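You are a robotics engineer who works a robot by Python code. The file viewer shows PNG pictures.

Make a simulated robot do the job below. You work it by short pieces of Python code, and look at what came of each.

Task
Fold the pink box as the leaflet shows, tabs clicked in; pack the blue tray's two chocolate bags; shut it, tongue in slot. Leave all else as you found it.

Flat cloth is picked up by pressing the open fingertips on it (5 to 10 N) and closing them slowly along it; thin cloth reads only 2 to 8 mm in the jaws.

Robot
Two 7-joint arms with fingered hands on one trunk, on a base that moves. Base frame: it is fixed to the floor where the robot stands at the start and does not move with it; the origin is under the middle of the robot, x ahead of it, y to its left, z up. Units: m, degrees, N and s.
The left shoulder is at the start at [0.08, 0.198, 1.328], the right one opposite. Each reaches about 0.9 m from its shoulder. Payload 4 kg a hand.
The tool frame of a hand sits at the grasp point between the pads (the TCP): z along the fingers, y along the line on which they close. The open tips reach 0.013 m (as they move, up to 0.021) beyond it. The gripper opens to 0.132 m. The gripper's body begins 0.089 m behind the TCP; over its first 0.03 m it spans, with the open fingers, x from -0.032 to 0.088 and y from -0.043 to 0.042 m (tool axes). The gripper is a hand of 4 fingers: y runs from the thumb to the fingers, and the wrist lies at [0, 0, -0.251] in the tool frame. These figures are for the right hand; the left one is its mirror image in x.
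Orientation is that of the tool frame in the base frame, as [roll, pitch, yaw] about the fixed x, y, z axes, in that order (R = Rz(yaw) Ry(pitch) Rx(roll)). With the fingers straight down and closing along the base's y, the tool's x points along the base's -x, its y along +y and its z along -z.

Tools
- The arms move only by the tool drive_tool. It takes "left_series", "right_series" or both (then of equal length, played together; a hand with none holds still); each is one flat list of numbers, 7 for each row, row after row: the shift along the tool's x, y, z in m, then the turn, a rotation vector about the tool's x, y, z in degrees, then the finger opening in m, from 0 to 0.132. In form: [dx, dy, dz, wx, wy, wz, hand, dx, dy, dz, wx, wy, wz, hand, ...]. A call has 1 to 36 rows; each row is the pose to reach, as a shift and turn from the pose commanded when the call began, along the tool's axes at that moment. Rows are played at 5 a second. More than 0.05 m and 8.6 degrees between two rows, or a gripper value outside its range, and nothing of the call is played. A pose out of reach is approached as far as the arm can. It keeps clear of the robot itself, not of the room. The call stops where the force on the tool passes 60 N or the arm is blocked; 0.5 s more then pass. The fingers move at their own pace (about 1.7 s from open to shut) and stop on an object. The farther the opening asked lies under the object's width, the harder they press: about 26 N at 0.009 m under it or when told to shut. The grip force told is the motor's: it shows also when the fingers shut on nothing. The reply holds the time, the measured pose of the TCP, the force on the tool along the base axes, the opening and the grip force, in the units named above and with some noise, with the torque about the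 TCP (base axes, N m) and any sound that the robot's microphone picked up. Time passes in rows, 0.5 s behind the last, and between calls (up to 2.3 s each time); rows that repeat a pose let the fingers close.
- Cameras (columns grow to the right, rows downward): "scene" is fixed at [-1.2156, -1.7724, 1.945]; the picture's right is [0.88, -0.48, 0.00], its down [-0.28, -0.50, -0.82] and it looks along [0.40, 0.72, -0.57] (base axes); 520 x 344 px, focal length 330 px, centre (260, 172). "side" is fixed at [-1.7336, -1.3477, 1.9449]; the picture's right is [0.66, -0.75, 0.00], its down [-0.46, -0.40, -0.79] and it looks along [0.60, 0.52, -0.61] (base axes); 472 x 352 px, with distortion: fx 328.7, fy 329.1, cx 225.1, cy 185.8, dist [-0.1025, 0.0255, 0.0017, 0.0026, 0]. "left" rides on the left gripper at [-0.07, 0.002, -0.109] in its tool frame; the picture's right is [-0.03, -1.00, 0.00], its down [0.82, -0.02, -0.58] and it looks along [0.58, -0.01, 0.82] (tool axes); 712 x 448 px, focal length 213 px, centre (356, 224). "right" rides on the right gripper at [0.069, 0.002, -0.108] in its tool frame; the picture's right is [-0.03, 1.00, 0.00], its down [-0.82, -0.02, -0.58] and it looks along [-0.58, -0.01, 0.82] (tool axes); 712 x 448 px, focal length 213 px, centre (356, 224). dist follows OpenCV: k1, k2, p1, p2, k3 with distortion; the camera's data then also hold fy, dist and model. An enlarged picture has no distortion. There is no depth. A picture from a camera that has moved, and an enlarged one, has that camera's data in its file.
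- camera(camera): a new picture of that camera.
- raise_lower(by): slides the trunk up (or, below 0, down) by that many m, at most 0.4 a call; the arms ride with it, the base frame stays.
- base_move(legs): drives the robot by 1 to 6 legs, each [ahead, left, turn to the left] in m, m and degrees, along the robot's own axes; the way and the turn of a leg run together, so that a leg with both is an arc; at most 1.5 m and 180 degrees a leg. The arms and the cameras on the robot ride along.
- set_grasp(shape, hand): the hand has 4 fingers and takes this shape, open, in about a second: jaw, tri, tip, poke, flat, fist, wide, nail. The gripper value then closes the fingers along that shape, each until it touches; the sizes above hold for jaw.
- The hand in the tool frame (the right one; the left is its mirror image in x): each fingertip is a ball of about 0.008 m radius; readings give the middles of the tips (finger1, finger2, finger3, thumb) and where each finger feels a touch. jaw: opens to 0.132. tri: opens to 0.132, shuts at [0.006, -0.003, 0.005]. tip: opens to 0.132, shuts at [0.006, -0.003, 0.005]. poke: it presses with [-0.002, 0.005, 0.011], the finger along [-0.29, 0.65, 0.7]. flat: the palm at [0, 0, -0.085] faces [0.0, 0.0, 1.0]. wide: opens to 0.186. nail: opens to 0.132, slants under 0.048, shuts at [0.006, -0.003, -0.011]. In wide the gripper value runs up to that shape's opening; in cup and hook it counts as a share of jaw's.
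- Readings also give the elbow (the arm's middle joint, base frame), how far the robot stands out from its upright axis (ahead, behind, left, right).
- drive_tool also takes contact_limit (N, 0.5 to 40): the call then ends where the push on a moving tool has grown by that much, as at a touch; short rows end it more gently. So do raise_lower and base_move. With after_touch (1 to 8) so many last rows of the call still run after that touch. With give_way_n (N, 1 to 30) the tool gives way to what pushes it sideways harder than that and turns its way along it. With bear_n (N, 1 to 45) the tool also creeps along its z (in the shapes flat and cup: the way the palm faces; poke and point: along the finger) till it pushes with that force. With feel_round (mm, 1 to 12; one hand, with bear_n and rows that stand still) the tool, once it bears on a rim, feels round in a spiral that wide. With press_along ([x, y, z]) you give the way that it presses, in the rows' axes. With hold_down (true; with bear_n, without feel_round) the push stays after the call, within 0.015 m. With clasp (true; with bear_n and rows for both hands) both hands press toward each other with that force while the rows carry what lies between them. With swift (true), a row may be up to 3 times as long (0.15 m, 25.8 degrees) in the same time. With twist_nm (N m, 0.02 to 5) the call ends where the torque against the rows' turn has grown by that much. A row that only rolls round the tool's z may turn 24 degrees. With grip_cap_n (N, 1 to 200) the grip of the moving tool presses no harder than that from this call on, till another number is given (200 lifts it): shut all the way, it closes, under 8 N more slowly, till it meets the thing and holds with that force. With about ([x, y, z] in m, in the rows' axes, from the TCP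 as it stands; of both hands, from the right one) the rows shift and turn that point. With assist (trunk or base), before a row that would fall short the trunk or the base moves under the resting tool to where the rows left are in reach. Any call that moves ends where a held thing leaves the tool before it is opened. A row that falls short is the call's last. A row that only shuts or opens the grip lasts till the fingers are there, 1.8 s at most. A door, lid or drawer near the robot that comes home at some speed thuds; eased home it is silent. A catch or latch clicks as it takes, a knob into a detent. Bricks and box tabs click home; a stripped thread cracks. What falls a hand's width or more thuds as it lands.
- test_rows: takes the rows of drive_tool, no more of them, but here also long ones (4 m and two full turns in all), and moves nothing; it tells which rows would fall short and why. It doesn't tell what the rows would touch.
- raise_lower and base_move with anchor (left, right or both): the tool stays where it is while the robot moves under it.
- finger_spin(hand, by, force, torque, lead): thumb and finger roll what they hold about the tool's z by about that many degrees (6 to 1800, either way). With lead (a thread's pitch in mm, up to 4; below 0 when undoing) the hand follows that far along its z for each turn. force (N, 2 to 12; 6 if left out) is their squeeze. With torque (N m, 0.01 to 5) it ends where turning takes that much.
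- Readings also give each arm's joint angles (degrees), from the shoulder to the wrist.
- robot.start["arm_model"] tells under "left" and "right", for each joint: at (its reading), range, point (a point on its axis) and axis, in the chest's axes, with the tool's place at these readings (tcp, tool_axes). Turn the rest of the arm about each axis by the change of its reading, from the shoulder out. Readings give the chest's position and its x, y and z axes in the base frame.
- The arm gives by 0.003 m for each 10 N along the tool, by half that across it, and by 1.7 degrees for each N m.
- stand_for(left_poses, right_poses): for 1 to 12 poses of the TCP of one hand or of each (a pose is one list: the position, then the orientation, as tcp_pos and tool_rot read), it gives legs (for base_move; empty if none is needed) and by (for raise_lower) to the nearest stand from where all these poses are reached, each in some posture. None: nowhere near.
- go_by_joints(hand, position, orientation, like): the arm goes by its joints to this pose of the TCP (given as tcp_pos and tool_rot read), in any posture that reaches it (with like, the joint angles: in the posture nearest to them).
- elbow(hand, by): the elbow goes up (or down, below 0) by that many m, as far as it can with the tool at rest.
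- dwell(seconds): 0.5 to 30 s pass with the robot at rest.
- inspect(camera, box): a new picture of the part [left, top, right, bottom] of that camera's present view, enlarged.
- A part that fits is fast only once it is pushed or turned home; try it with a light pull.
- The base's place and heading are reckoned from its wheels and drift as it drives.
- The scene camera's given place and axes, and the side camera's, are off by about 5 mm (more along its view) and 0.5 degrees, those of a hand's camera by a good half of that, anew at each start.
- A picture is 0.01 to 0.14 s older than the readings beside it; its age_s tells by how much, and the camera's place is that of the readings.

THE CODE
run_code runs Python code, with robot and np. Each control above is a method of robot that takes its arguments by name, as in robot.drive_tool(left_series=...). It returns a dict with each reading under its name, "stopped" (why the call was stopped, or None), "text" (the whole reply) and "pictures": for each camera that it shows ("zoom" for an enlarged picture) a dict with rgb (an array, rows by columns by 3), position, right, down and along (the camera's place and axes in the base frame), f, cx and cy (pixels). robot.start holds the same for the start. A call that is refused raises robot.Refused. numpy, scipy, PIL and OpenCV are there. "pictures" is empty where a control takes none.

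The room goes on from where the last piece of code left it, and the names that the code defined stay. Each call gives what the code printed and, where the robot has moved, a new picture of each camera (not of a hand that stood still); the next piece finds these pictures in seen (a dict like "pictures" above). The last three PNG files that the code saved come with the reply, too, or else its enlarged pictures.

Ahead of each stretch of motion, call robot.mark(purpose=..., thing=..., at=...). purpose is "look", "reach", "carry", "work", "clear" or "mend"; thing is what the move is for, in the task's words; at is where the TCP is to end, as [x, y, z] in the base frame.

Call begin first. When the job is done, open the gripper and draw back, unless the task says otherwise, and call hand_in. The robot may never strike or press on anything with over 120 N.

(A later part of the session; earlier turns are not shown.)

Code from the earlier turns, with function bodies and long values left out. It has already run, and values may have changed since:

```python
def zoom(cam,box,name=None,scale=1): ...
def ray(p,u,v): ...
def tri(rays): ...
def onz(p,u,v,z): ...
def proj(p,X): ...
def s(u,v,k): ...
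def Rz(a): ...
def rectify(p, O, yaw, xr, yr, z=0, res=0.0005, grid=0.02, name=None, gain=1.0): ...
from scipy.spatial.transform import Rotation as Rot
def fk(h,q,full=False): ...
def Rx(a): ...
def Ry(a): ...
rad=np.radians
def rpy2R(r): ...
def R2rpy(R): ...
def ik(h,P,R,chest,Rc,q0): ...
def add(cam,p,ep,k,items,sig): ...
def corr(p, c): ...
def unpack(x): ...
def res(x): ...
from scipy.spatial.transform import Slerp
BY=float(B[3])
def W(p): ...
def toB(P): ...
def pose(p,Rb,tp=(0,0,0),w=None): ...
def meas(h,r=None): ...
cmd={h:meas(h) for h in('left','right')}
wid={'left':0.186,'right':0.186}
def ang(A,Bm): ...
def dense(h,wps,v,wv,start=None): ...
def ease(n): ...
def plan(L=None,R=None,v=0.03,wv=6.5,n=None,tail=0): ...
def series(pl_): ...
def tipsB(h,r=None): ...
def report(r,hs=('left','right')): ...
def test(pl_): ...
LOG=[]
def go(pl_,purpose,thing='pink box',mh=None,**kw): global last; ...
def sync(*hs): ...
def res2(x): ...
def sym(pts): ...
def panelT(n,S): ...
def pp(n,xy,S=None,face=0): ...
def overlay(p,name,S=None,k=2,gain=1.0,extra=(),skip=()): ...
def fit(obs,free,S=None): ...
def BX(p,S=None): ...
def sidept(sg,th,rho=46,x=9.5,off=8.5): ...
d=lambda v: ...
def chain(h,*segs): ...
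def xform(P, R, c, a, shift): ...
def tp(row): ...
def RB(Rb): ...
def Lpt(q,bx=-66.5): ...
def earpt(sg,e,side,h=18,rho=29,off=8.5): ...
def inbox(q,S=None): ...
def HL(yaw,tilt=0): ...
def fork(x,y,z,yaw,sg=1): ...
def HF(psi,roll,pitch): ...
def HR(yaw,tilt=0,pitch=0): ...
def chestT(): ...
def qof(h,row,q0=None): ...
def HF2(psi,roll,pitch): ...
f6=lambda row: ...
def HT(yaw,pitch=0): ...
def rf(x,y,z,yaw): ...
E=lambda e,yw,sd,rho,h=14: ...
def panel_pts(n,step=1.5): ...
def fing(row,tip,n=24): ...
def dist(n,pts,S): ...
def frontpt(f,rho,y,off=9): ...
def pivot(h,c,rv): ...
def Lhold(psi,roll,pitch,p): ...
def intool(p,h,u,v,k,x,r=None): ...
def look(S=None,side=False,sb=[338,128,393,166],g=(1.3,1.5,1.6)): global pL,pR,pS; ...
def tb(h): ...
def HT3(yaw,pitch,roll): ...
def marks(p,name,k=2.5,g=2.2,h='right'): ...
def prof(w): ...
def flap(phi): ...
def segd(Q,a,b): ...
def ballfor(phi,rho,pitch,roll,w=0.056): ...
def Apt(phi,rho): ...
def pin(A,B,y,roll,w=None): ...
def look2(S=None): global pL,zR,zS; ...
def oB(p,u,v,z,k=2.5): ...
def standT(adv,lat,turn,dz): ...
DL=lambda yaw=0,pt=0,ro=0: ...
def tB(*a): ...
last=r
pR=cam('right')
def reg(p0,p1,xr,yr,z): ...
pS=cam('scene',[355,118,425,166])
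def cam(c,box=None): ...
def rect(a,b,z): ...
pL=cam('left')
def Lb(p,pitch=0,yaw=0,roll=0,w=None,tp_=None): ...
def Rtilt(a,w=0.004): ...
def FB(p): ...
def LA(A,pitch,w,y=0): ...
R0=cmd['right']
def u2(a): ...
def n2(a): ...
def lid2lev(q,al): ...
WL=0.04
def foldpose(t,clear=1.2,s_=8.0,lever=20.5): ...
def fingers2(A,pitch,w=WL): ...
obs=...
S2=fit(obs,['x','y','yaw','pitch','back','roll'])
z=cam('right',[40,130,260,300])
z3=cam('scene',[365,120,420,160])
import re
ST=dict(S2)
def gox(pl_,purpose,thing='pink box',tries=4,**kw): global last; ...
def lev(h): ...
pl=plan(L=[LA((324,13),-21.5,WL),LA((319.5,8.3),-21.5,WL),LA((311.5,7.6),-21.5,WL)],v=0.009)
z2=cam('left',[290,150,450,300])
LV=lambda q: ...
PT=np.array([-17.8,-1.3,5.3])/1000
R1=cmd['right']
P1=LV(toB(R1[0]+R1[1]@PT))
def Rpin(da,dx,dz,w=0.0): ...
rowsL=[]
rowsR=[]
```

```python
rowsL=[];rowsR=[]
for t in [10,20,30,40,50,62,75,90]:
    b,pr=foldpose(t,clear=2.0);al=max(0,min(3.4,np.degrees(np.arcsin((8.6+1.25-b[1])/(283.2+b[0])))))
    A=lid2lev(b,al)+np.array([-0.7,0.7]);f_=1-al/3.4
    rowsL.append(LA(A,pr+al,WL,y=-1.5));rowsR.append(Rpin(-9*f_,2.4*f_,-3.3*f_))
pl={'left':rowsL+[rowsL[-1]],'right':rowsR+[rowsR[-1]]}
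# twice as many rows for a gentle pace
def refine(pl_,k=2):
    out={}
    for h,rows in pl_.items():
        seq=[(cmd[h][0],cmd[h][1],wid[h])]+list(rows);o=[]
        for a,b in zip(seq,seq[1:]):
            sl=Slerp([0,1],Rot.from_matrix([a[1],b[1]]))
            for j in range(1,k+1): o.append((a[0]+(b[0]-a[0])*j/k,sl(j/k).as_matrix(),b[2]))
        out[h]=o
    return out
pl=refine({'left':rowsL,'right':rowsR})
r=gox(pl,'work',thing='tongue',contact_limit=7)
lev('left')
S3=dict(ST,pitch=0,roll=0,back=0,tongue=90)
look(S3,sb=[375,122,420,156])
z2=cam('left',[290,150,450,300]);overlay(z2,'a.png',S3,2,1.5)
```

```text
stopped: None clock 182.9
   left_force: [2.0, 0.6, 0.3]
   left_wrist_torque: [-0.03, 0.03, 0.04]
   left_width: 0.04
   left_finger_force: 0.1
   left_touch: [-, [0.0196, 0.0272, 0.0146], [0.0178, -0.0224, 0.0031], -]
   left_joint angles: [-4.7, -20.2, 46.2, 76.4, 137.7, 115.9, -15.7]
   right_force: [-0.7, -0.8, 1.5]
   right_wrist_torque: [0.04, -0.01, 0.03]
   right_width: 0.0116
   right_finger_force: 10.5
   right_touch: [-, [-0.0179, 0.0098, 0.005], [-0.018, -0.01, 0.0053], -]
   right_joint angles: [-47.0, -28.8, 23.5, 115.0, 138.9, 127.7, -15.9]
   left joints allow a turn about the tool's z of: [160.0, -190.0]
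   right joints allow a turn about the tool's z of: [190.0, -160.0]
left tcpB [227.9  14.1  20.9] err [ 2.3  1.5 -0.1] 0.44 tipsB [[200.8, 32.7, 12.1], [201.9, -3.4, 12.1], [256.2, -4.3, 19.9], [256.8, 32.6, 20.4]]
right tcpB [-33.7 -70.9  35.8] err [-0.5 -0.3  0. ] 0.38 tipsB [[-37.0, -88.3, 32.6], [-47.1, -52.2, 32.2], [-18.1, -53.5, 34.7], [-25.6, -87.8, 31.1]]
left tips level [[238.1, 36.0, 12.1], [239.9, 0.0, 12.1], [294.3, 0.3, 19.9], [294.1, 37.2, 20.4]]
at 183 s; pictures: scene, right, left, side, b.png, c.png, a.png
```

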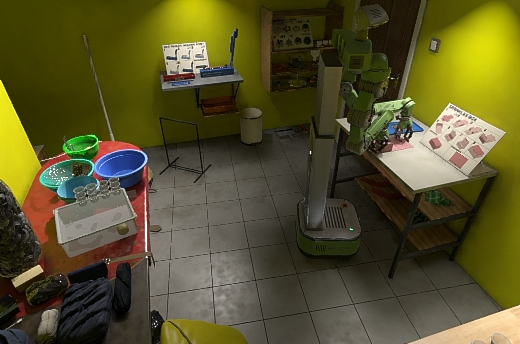

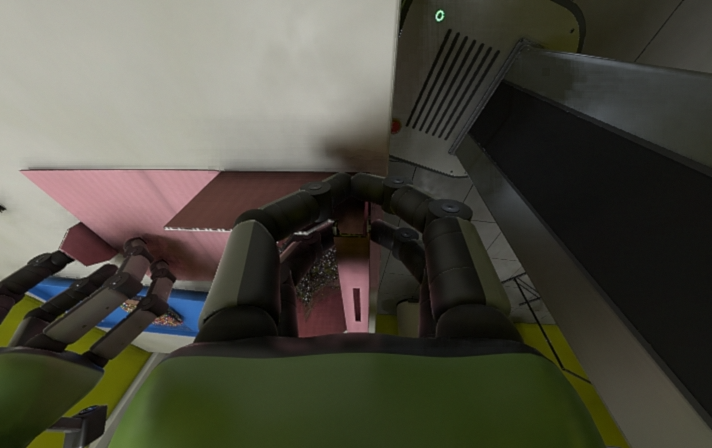

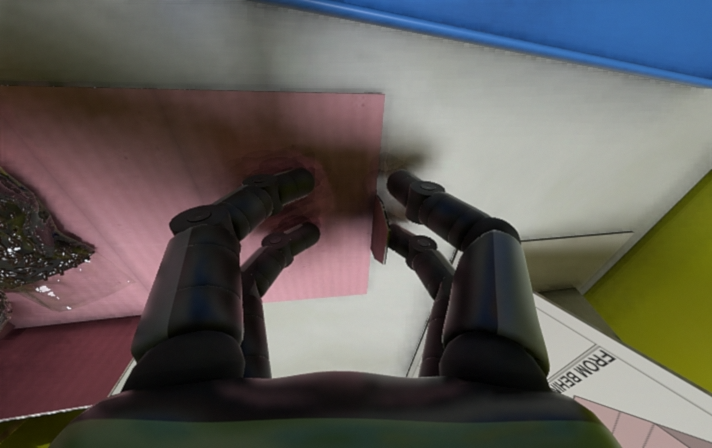

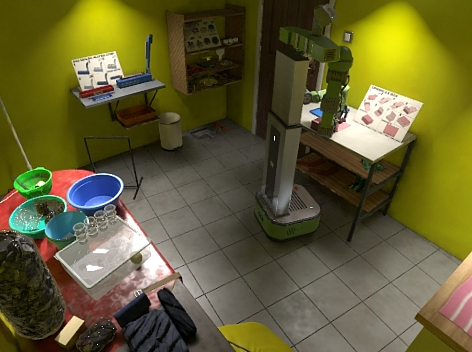

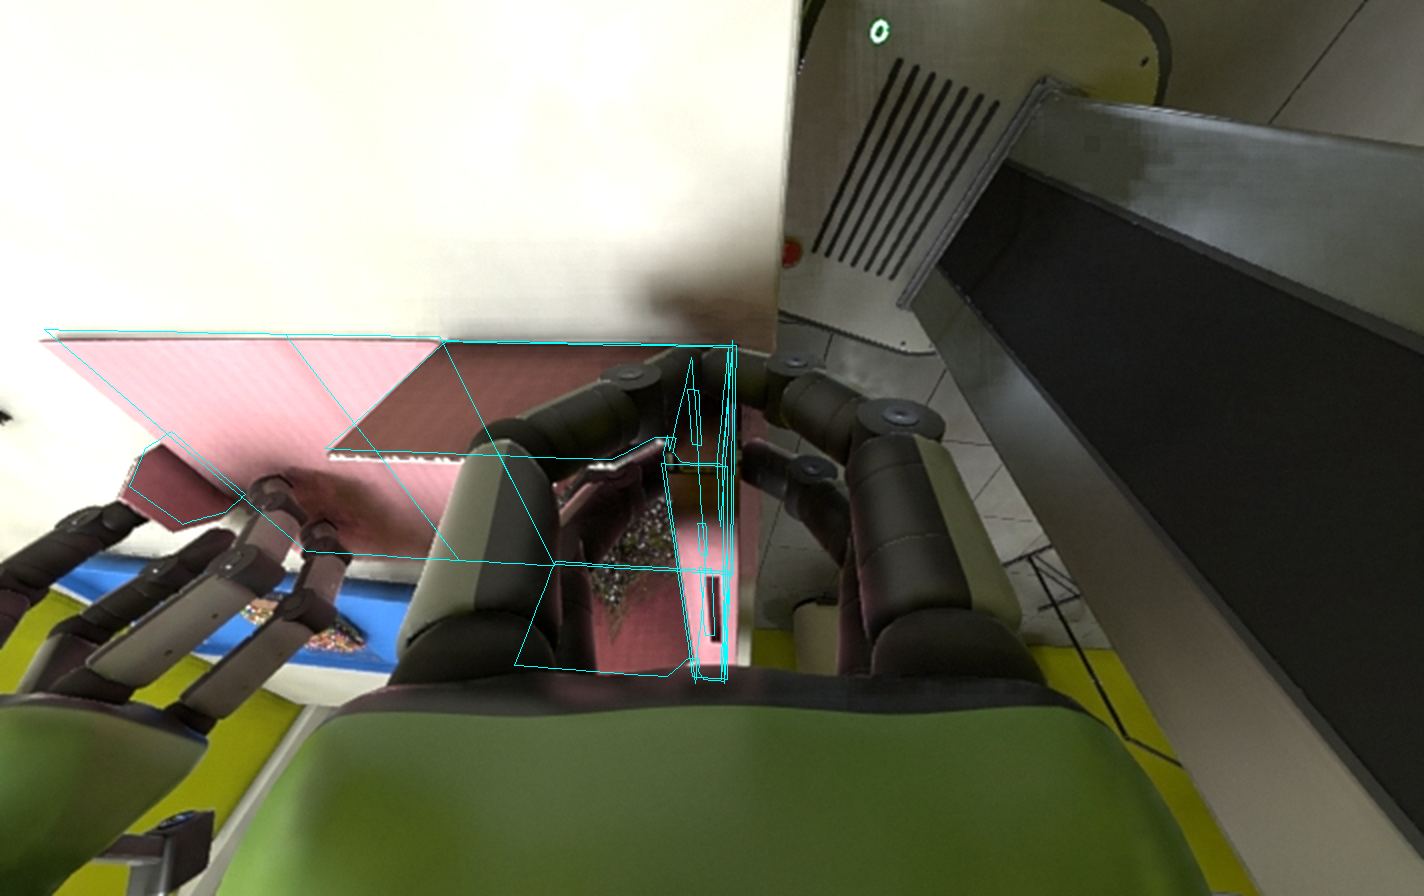

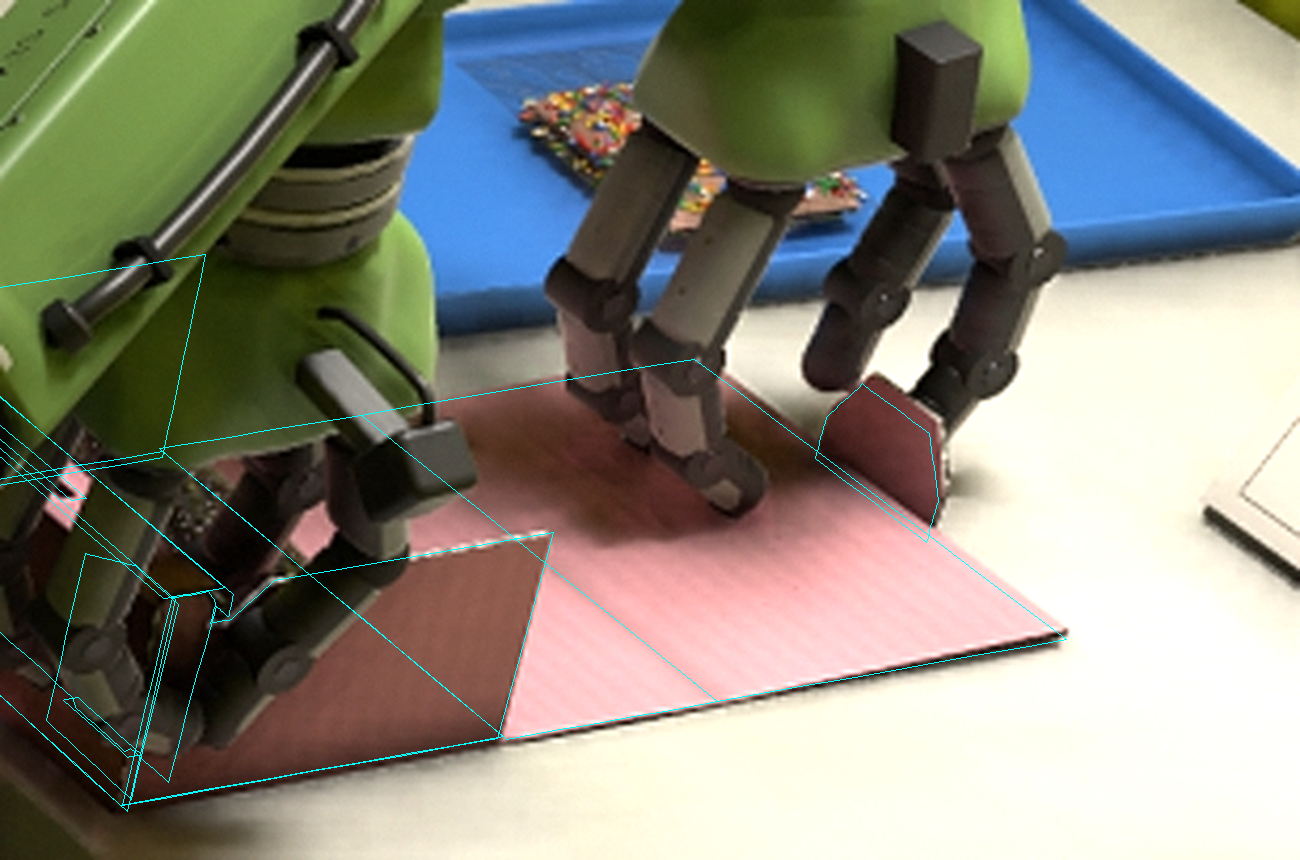

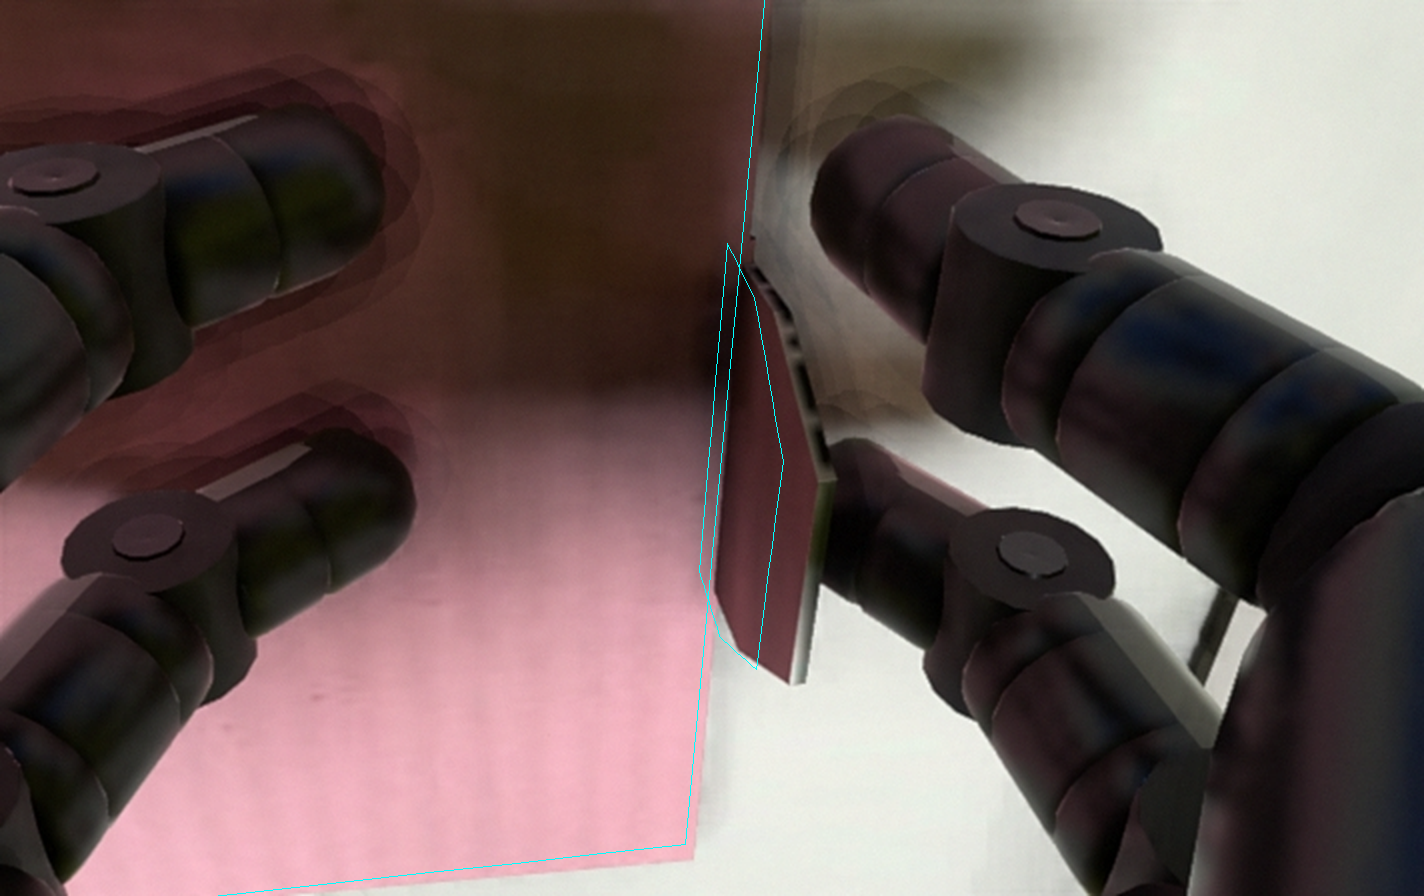

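```python
rows=[]
for t in [97,108,118,127,135,141]:
    b=20.5*u2(t)-9.25*n2(t);A=np.array([284-2.2,0.0])+b
    pr=np.degrees(np.arcsin((A[1]-1-11.8)/56.3));print(t,np.round(A,1),round(pr,1))
    rows.append(LA(A,pr,WL,y=-1.5))
r=gox({'left':rows},'work',thing='tongue',contact_limit=6)
lev('left')
S3=dict(ST,pitch=0,roll=0,back=0,tongue=135,x=-37.2)
look(S3,sb=[375,122,420,156])
z2=cam('left',[290,150,450,300]);overlay(z2,'a.png',S3,2,1.5)
```

```text
97 [288.5  21.5] 8.9
108 [284.3  22.4] 9.8
118 [280.3  22.4] 9.9
127 [276.9  21.9] 9.3
135 [273.8  21. ] 8.4
141 [271.7  20.1] 7.4
  resumed after: stopped in row 5 (right hand): the held thing left the tool; 184.3
stopped: None clock 185.6
   left_force: [0.0, -0.6, -0.2]
   left_wrist_torque: [0.01, -0.01, 0.0]
   left_width: 0.0395
   left_finger_force: 0.1
   left_touch: [-, -, [0.018, -0.0232, 0.0098], -]
   left_joint angles: [-5.6, -23.6, 47.3, 79.0, 137.3, 117.9, -16.1]
   right_force: [-0.5, -0.3, 2.0]
   right_wrist_torque: [0.05, 0.0, 0.04]
   right_width: 0.0119
   right_finger_force: 16.6
   right_touch: [-, [-0.0181, 0.0107, 0.0044], [-0.0178, -0.0104, 0.0045], -]
   right_joint angles: [-47.0, -28.8, 23.5, 115.0, 138.9, 127.7, -15.9]
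   left joints allow a turn about the tool's z of: [160.0, -190.0]
left tcpB [206.3  12.6  21.9] err [ 0.7 -0.4  0.3] 0.22 tipsB [[179.1, 31.3, 13.6], [179.0, -4.0, 13.4], [233.9, -5.3, 20.6], [235.3, 31.0, 20.6]]
right tcpB [-33.7 -70.9  35.8] err [-0.5 -0.3  0. ] 0.38 tipsB [[-37.0, -88.3, 32.6], [-47.4, -52.3, 31.5], [-18.1, -53.5, 34.7], [-26.7, -88.7, 30.6]]
left tips level [[216.4, 34.2, 13.6], [217.1, -1.1, 13.4], [272.0, -1.2, 20.6], [272.6, 35.2, 20.6]]
at 186 s; pictures: scene, left, side, b.png, c.png, a.png
```

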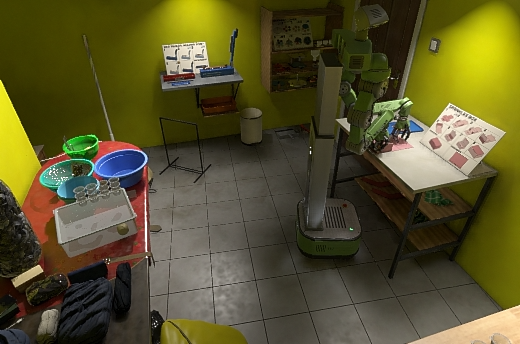

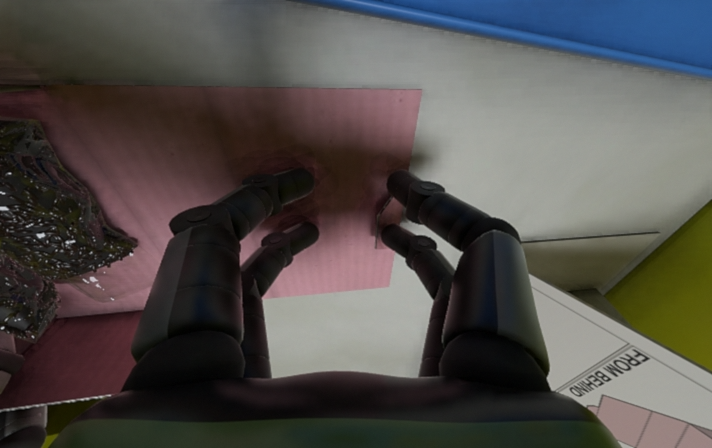

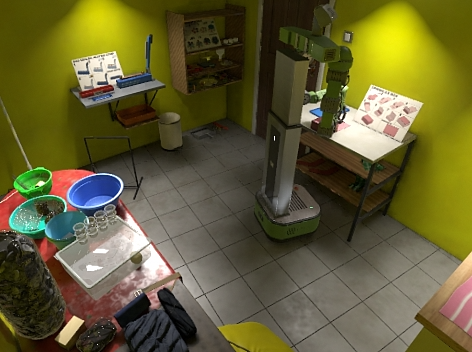

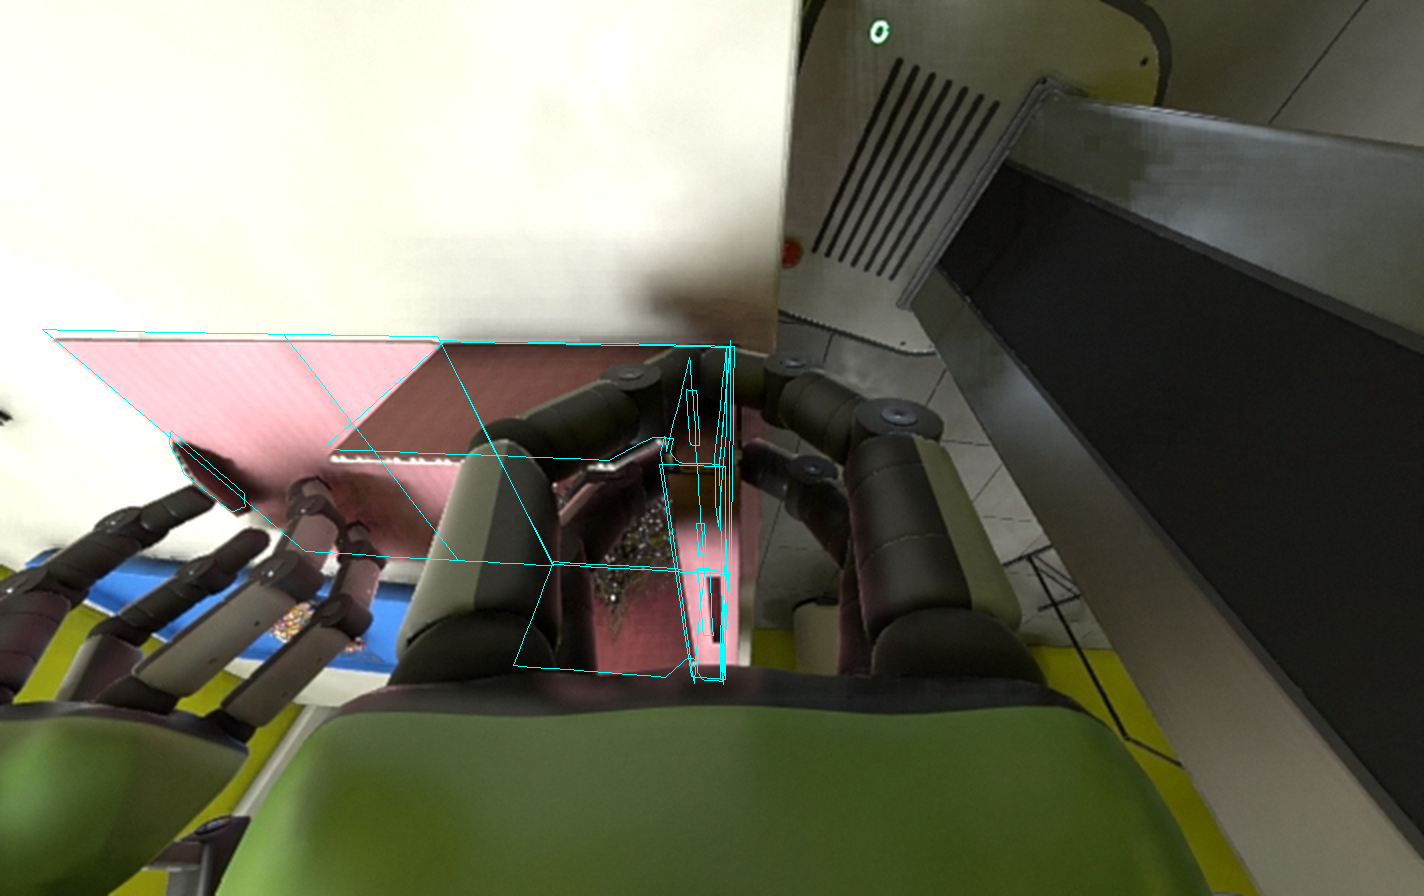

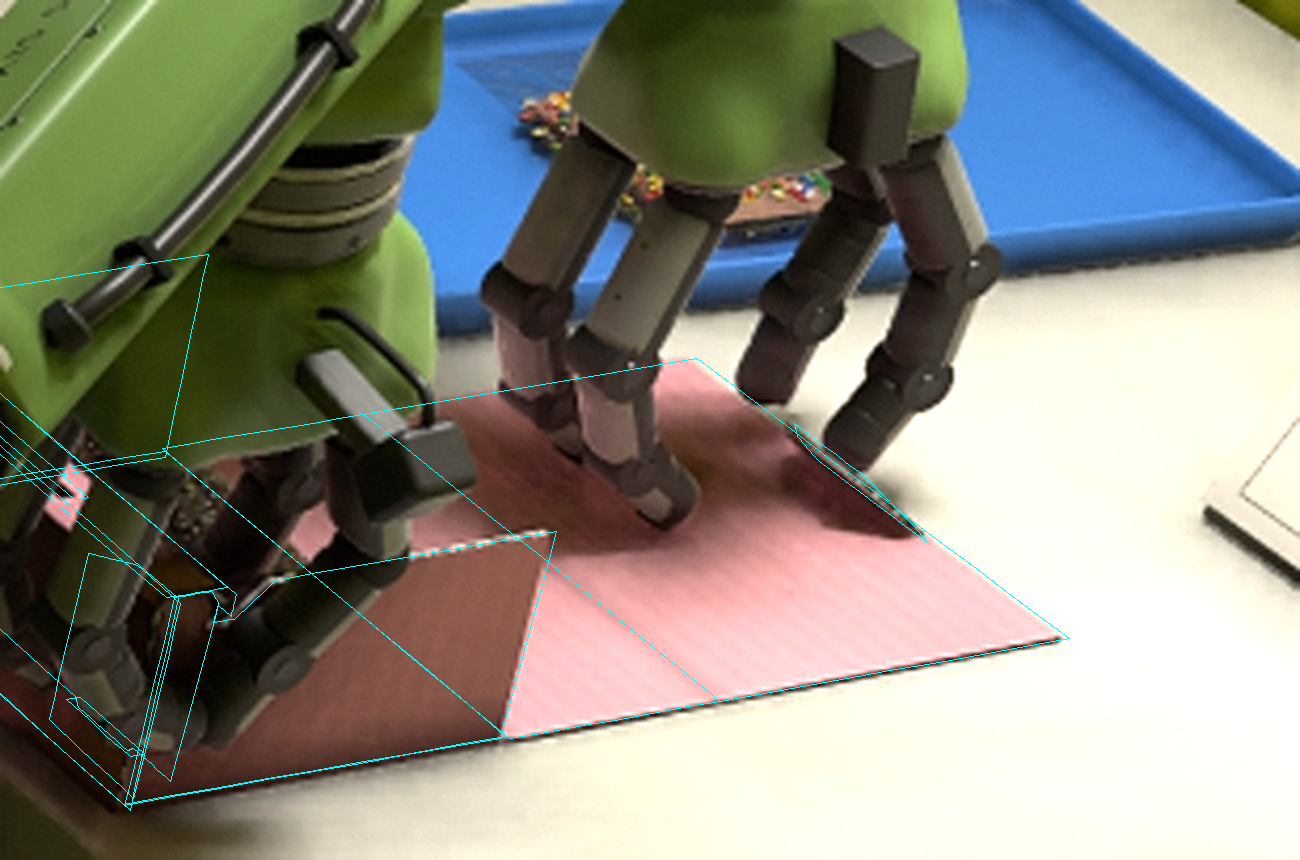

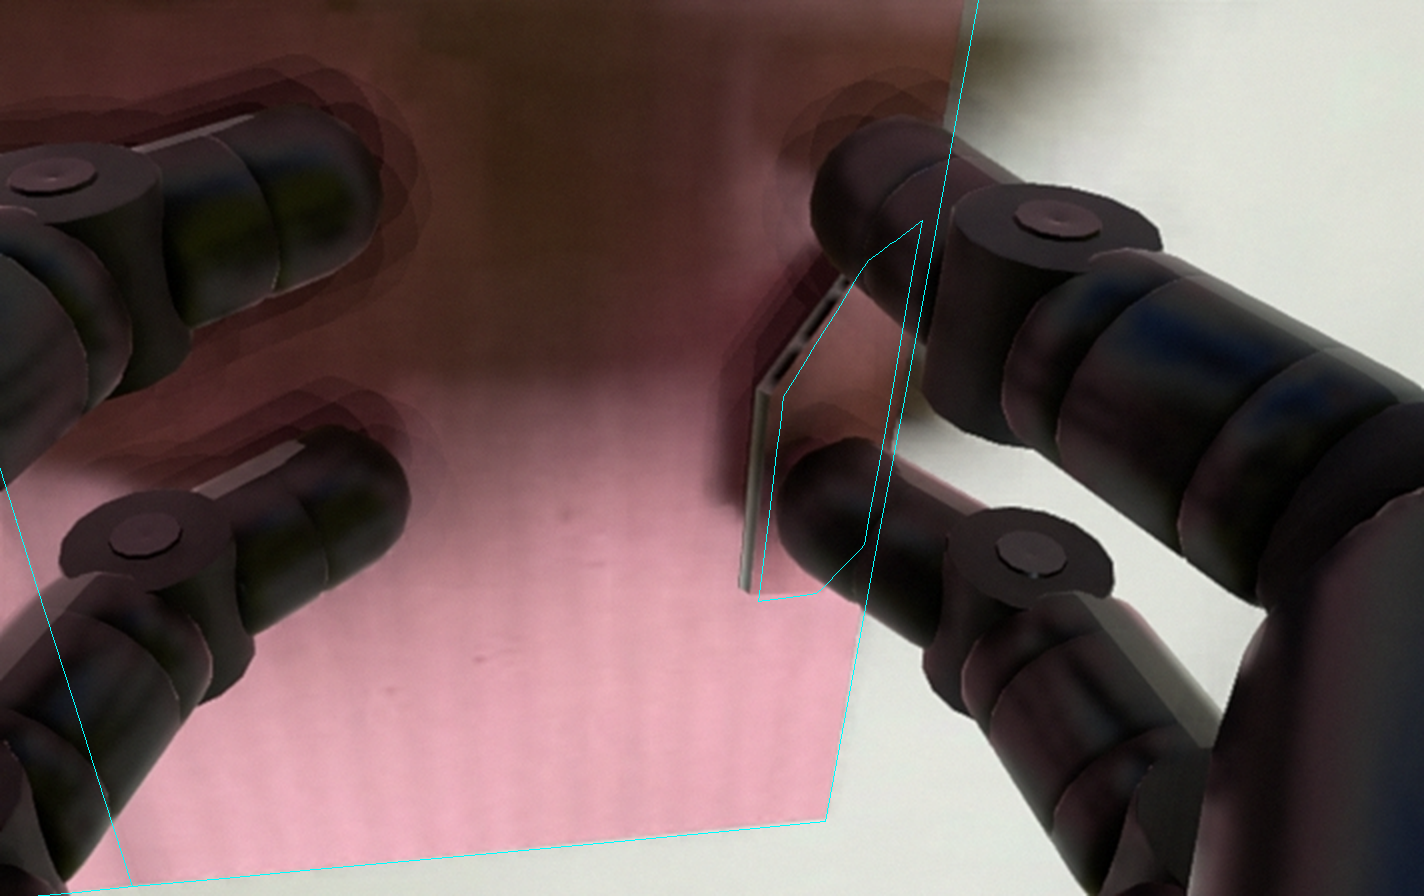

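```python
obs=[(z2,2,'lid',(283.2,-80),825,821),(z2,2,'tongue',(311.5,14.3),765,392,1),(z2,2,'tongue',(311.5,-14.3),750,593,1),(pL,1,'lid',(283.2,80),421,89),
(pS,2.5,'lid',(283.2,-80),1059,637),(pS,2.5,'lid',(283.2,80),690,358),(pS,2.5,'sideR',(112.5,-140.8),549,532)]
S3=fit(obs,['x','y','yaw','tongue'],S3)
cx=LV(pp('lid',(283.2,0),S3))[0];print(cx)
rows=[]
for t in [146,152,158,163]:
    b=20.5*u2(t)-9.25*n2(t);A=np.array([cx-0.7,-1.0])+b
    pr=np.degrees(np.arcsin((A[1]-1-13)/56.3));print(t,np.round(A,1),round(pr,1))
    rows.append(LA(A,pr,WL,y=-1.0))
r=gox(refine({'left':rows}),'work',thing='tongue',contact_limit=3.5,tries=2)
lev('left')
z2=cam('left',[290,150,450,300]);overlay(z2,'a.png',dict(S3,tongue=160),2,1.5)
z3=cam('scene',[390,130,414,148]);overlay(z3,'c.png',dict(S3,tongue=160),2,1.4)
```

```text
{'x': -38.7, 'y': 0.9, 'yaw': -0.9, 'tongue': 140.6} res px [-1.8 -1.3  1.3 -1.  -1.8  1.5  1.3 -1.   2.   0.2 -0.4  0.   1.9  0.3]
282.57581144646997
146 [270.1  18.1] 4.2
152 [268.1  16.8] 2.8
158 [266.3  15.3] 1.3
163 [265.   13.8] -0.2
  resumed after: stopped in row 4 (right hand): the held thing left the tool; 187.7
stopped: None clock 189.5
   left_force: [-0.4, 0.4, 0.5]
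   left_wrist_torque: [-0.07, -0.02, 0.01]
   left_width: 0.0397
   left_finger_force: 0.1
   left_touch: [-, -, [0.0173, -0.0283, 0.0154], -]
   left_joint angles: [-3.8, -20.0, 49.2, 72.2, 135.4, 126.4, -22.4]
   right_force: [0.5, 1.2, -1.1]
   right_wrist_torque: [-0.01, 0.03, 0.03]
   right_width: 0.0123
   right_finger_force: 18.4
   right_touch: [-, [-0.0174, 0.0093, 0.0044], [-0.0172, -0.0094, 0.004], -]
   right_joint angles: [-47.1, -28.7, 23.5, 115.0, 138.9, 127.7, -15.8]
   left joints allow a turn about the tool's z of: [160.0, -200.0]
left tcpB [199.7  14.1  19.7] err [0.4 0.4 0.6] 0.34 tipsB [[171.7, 32.8, 15.0], [171.6, -2.5, 14.7], [227.8, -4.7, 14.7], [228.3, 32.5, 14.8]]
right tcpB [-33.7 -70.9  35.3] err [-0.5 -0.3 -0.5] 0.38 tipsB [[-36.8, -88.9, 32.6], [-47.3, -52.0, 32.6], [-19.0, -53.0, 33.9], [-26.0, -88.1, 31.4]]
left tips level [[209.0, 35.5, 15.0], [209.6, 0.2, 14.7], [265.8, -0.7, 14.7], [265.6, 36.5, 14.8]]
at 190 s; pictures: scene, left, side, a.png, c.png
```

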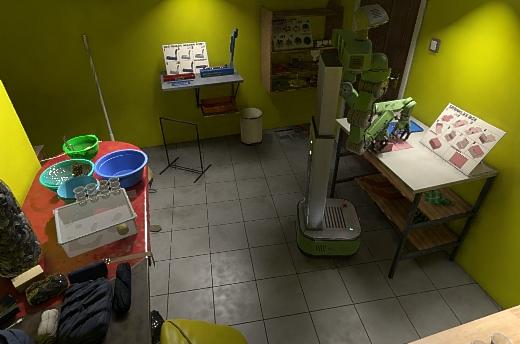

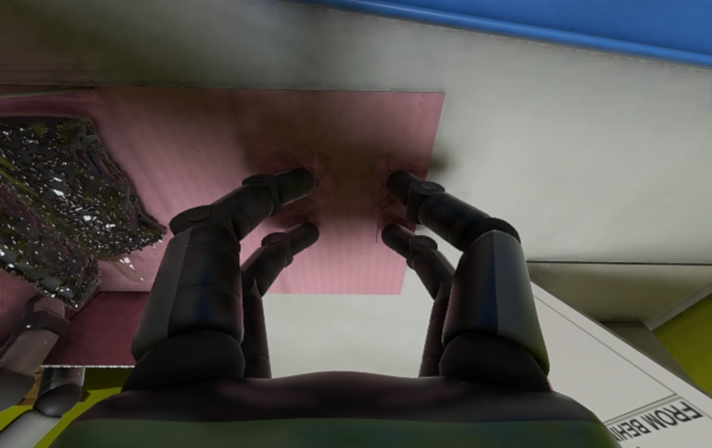

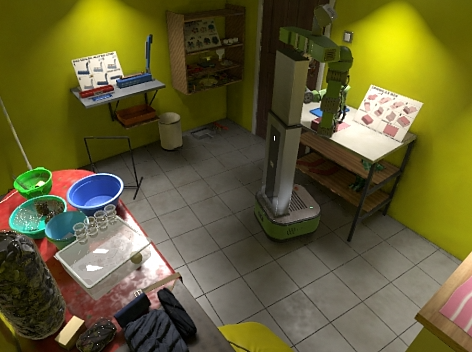

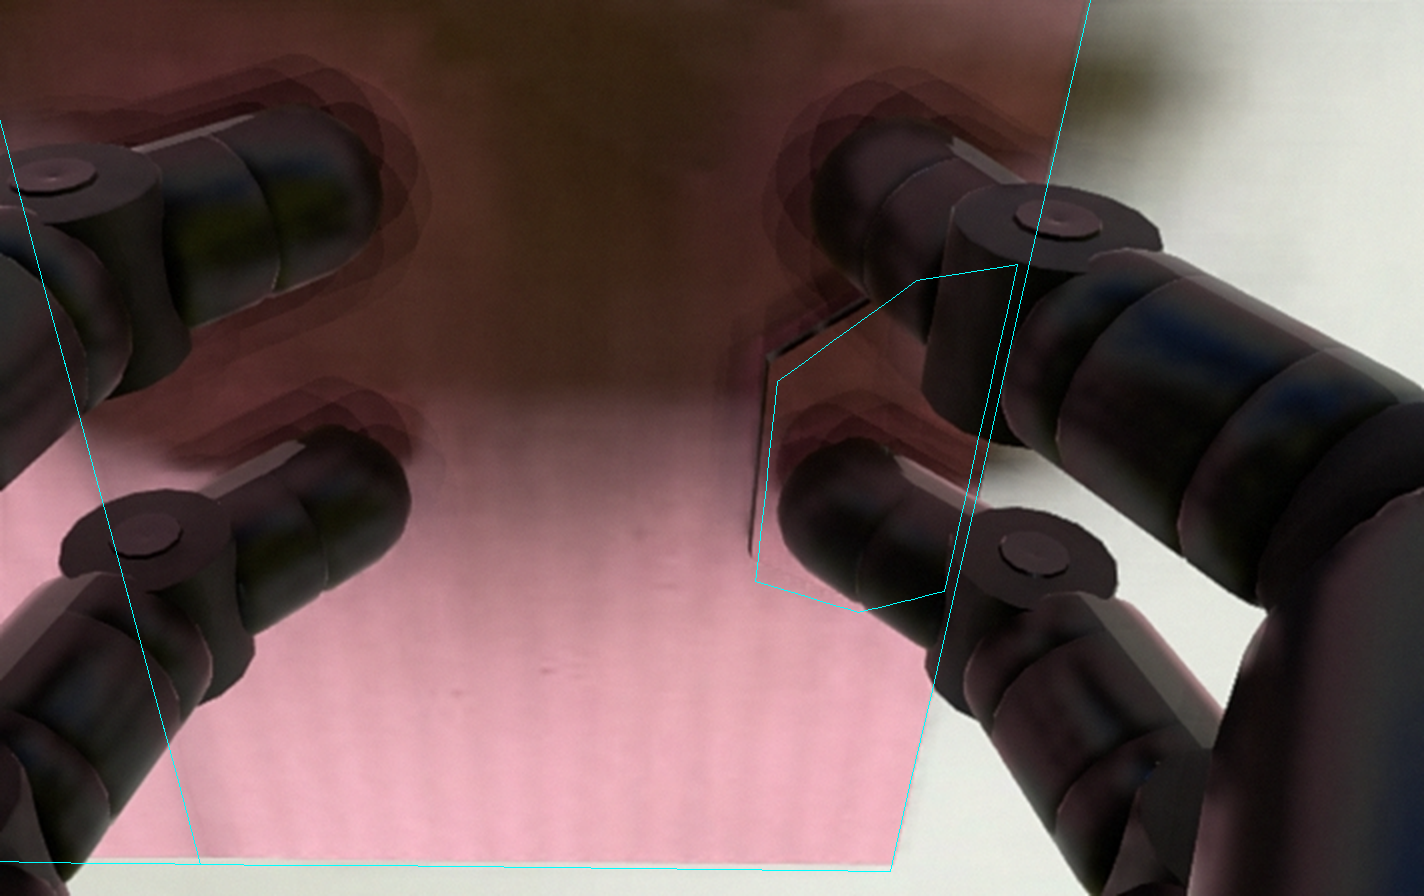

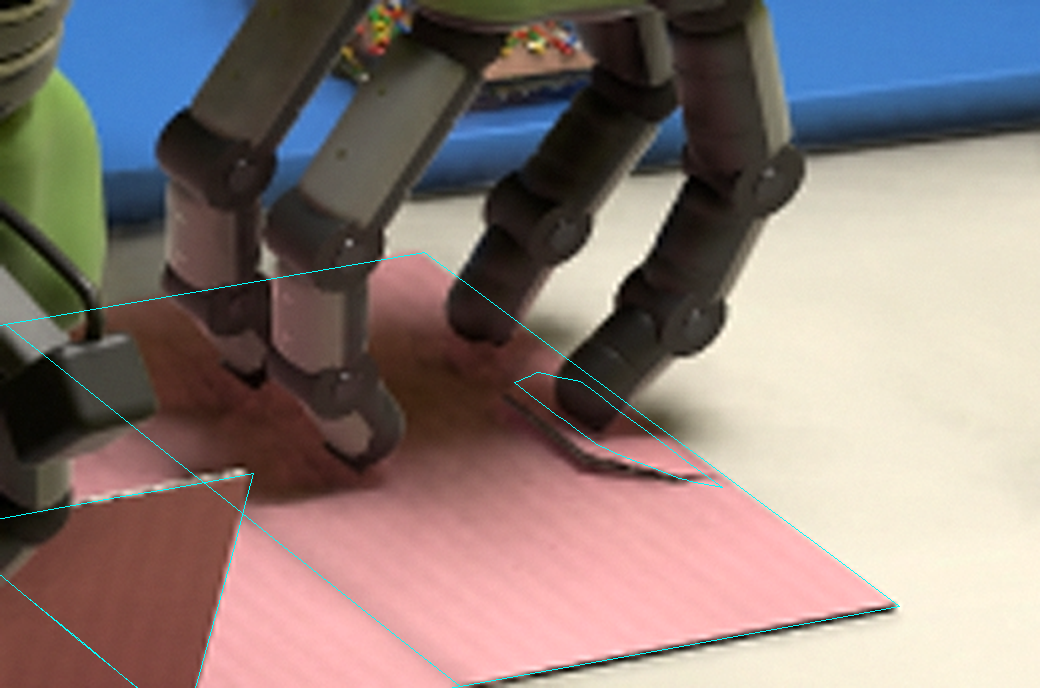

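```python
from scipy.optimize import minimize
LEN=np.array([63.5,106.7,28.3]);H0=np.array([113.,-1.25])
def chain2(q,dx=0):
    th=np.cumsum(q[:3]);U=np.c_[np.cos(rad(th)),np.sin(rad(th))]
    Pn=np.vstack([H0+[dx,0],H0+[dx,0]+np.cumsum(U*LEN[:,None],0)]);return Pn,U
def simlid(path,q0=(0,0,92),mx=(0,0,170),mu=1.0,muf=None,muc=0.7,kk=(1.6,1.6,0.5),w=0.054,off=(0,0),ratio=0.5,step=1.0,kx=1.0,strip=True,verbose=0):
    muf=mu if muf is None else muf
    q=np.array(list(q0)+[0.]);mx=np.array(mx,float);kk=np.array(kk);fr=kk*7.5;KC=4.0
    mass=np.array([0.045,0.075,0.005]);out=[]
    FIX=[np.array([112.,60.8])]+([np.array([x,61.75]) for x in (0,2,4.15,10.85,13,15,17.6)] if strip else [])
    def contacts(q,F):
        Pn,U=chain2(q,q[3]);Cs=[]
        for fi,(Q,r_) in enumerate(F):
            for j in range(3):
                s_=np.clip((Q-Pn[j])@U[j],0,LEN[j]);D=Q-Pn[j]-s_[:,None]*U[j];dn=np.hypot(D[:,0],D[:,1]);g=dn-r_-1.25;i=np.argmin(g)
                if g[i]<0: Cs.append((fi,j,-g[i],D[i]/dn[i],Pn[j]+s_[i]*U[j]+1.25*D[i]/dn[i],i))
        for j in (1,2,3):
            if Pn[j,1]<-1.25: Cs.append((2,j-1,-1.25-Pn[j,1],np.array([0,-1.]),Pn[j].copy(),0))
        for i,X in enumerate(FIX):
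            X=X+[q[3],0];j=1 if i==0 else 2
            s_=np.clip((X-Pn[j])@U[j],0,LEN[j]);D=X-Pn[j]-s_*U[j];dn=np.hypot(*D)
            if dn<2.5: Cs.append((3,j,2.5-dn,D/dn,X-1.25*D/dn,i))
        return Cs,Pn,U
    def Fof(p):
        a,b,r_=fingers2(np.array(p[:2])+off,p[2],w if len(p)<4 else p[3]);return [(a[:30],r_[:30]),(b[:30],r_[:30])]
    pp_=np.array(path[0],float);Cs,Pn,U=contacts(q,Fof(pp_))
    for k,(a,b) in enumerate(zip(path,path[1:])):
        a=np.array(a,float);b=np.array(b,float);n=int(max(np.hypot(*(b-a)[:2]),abs(b[2]-a[2]))/step)+1;Fm=0
        for i in range(1,n+1):
            p=a+(b-a)*i/n;F=Fof(p);qp=q.copy();lag=[]
            dr=rad(p[2]-pp_[2]);Rm=np.array([[np.cos(dr),-np.sin(dr)],[np.sin(dr),np.cos(dr)]])
            for fi,j,pen,nn,X,_ in Cs:
                loc=np.array([(X-Pn[j])@U[j],(X-Pn[j])@np.array([-U[j][1],U[j][0]])])
                Xn=(p[:2]+off+Rm@(X-pp_[:2]-off)) if fi<2 else X
                lag.append((j,loc,Xn,np.array([-nn[1],nn[0]]),KC*pen*(mu,muf,0.4,muc)[fi]))
            def En(x):
                C2,P2,U2=contacts(x,F)
                e=(0.5*kk*(x[:3]-ratio*mx)**2+fr*np.sqrt((x[:3]-qp[:3])**2+1e-4)).sum()*np.pi/180+(mass*(P2[1:,1]+P2[:-1,1])/2).sum()+0.5*kx*x[3]**2
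                e+=sum(0.5*KC*c[2]**2 for c in C2)+0.5*max(0,x[0]-90.5)**2
                for j,loc,Xn,tt,fm in lag:
                    e+=fm*np.sqrt(((P2[j]+loc[0]*U2[j]+loc[1]*np.array([-U2[j][1],U2[j][0]])-Xn)@tt)**2+4e-4)
                return e+0.002*((x-qp)**2).sum()
            g0=q+(dq if out or i>1 else 0)
            q=minimize(En,g0 if En(g0)<En(q) else q,method='BFGS',options=dict(maxiter=40,gtol=1e-4)).x;dq=q-qp
            mx=np.maximum(mx,q[:3]);Cs,Pn,U=contacts(q,F);pp_=p;Fm=max([Fm]+[KC*c[2] for c in Cs])
        out.append((q.copy(),[(('R','F','tab','fix')[c[0]]+'-'+'blt'[c[1]],round(float((c[4]-Pn[c[1]])@U[c[1]]),1),round(float(KC*c[2]),2),int(np.degrees(np.arctan2(-c[3][1],-c[3][0]))%360)) for c in Cs],Fm,Pn[3].copy()))
        if verbose: print(np.round(b,1),np.round(q,1),'tip',np.round(Pn[3],1),out[-1][1],round(Fm,1))
    return out,mx
def ballat(b,l,t,lev_):
    Pn,U=chain2(np.array([b,l,t],float));return Pn[2]+lev_*U[2]-9.25*np.array([-U[2][1],U[2][0]])
def ballcorner(b,l,a):
    Pn,U=chain2(np.array([b,l,90.]));return Pn[2]-9.25*u2(a)
def ballface(b,l,rho,cl=0):
    Pn,U=chain2(np.array([b,l,90.]));return Pn[1]+rho*U[1]-(9.25+cl)*np.array([-U[1][1],U[1][0]])
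import time
pathA=[(297,10,-10),(291.5,10,-10),(289,10,-10)]
for b,l,t,lv in [(2,5,115,7),(4,12,112,6),(7,22,105,5.5),(10,35,100,4),(12,50,96,2.5)]: pathA.append((*ballat(b,l,t,lv),-10))
for b,l,a in [(14,65,255),(15,80,255),(15,95,255),(14,110,255),(12,126,255)]: pathA.append((*ballcorner(b,l,a),-10))
t0=time.time();o=simlid(pathA,verbose=1);print(time.time()-t0)
```

```text
[291.5  10.  -10. ] [-0.   0.  91.9 -0.5] tip [281.8  27. ] [('R-t', 11.0, 0.49, 181), ('tab-b', 63.5, 0.03, 90), ('tab-l', 106.7, 0.04, 90)] 0.5
[289.  10. -10.] [ -0.    0.  100.7  -1.2] tip [276.8  26.5] [('R-t', 9.8, 1.25, 190), ('tab-b', 63.5, 0.05, 90), ('tab-l', 106.7, 0.05, 90)] 1.3
[286.5  24.8 -10. ] [  0.2   7.8 101.9  -1.2] tip [271.4  40.3] [('R-t', 8.6, 1.13, 199)] 1.3
[282.5  43.  -10. ] [  3.4  12.6 101.9  -0.8] tip [264.9  57. ] [('R-t', 7.7, 0.77, 207)] 1.1
[272.2  68.6 -10. ] [  8.2  19.7 101.7  -0.8] tip [251.2  79.7] [('R-t', 6.4, 0.71, 219)] 0.9
[253.   95.1 -10. ] [ 11.5  32.1 101.1  -0.8] tip [228.6 101.3] [('R-t', 4.8, 0.76, 234)] 1.1
[226.4 115.7 -10. ] [13.  47.6 99.3 -0.8] tip [199.8 115.8] [('R-t', 3.3, 0.79, 249)] 1.4
[197.4 127.8 -10. ] [14.6 61.9 97.5 -0.8] tip [170.4 121.5] [('R-t', 2.1, 0.79, 264)] 1.3
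[167.4 130.4 -10. ] [14.8 77.1 95.5 -0.6] tip [142.2 118. ] [('R-l', 107.9, 0.09, 287), ('R-t', 1.7, 0.7, 277)] 1.1
[140.2 124.4 -10. ] [14.  89.5 95.2 -0.4] tip [122.6 108.8] [('R-t', 6.6, 0.43, 288)] 1.1
[117.3 111.5 -10. ] [ 9.6 50.8 92.2  0. ] tip [203.1 115.2] [] 0.5
[ 98.2  92.3 -10. ] [ 9.  50.2 91.6  0. ] tip [205.6 114.2] [] 0
9.446401834487915
at 190 s; pictures: none, as the robot has not moved
```

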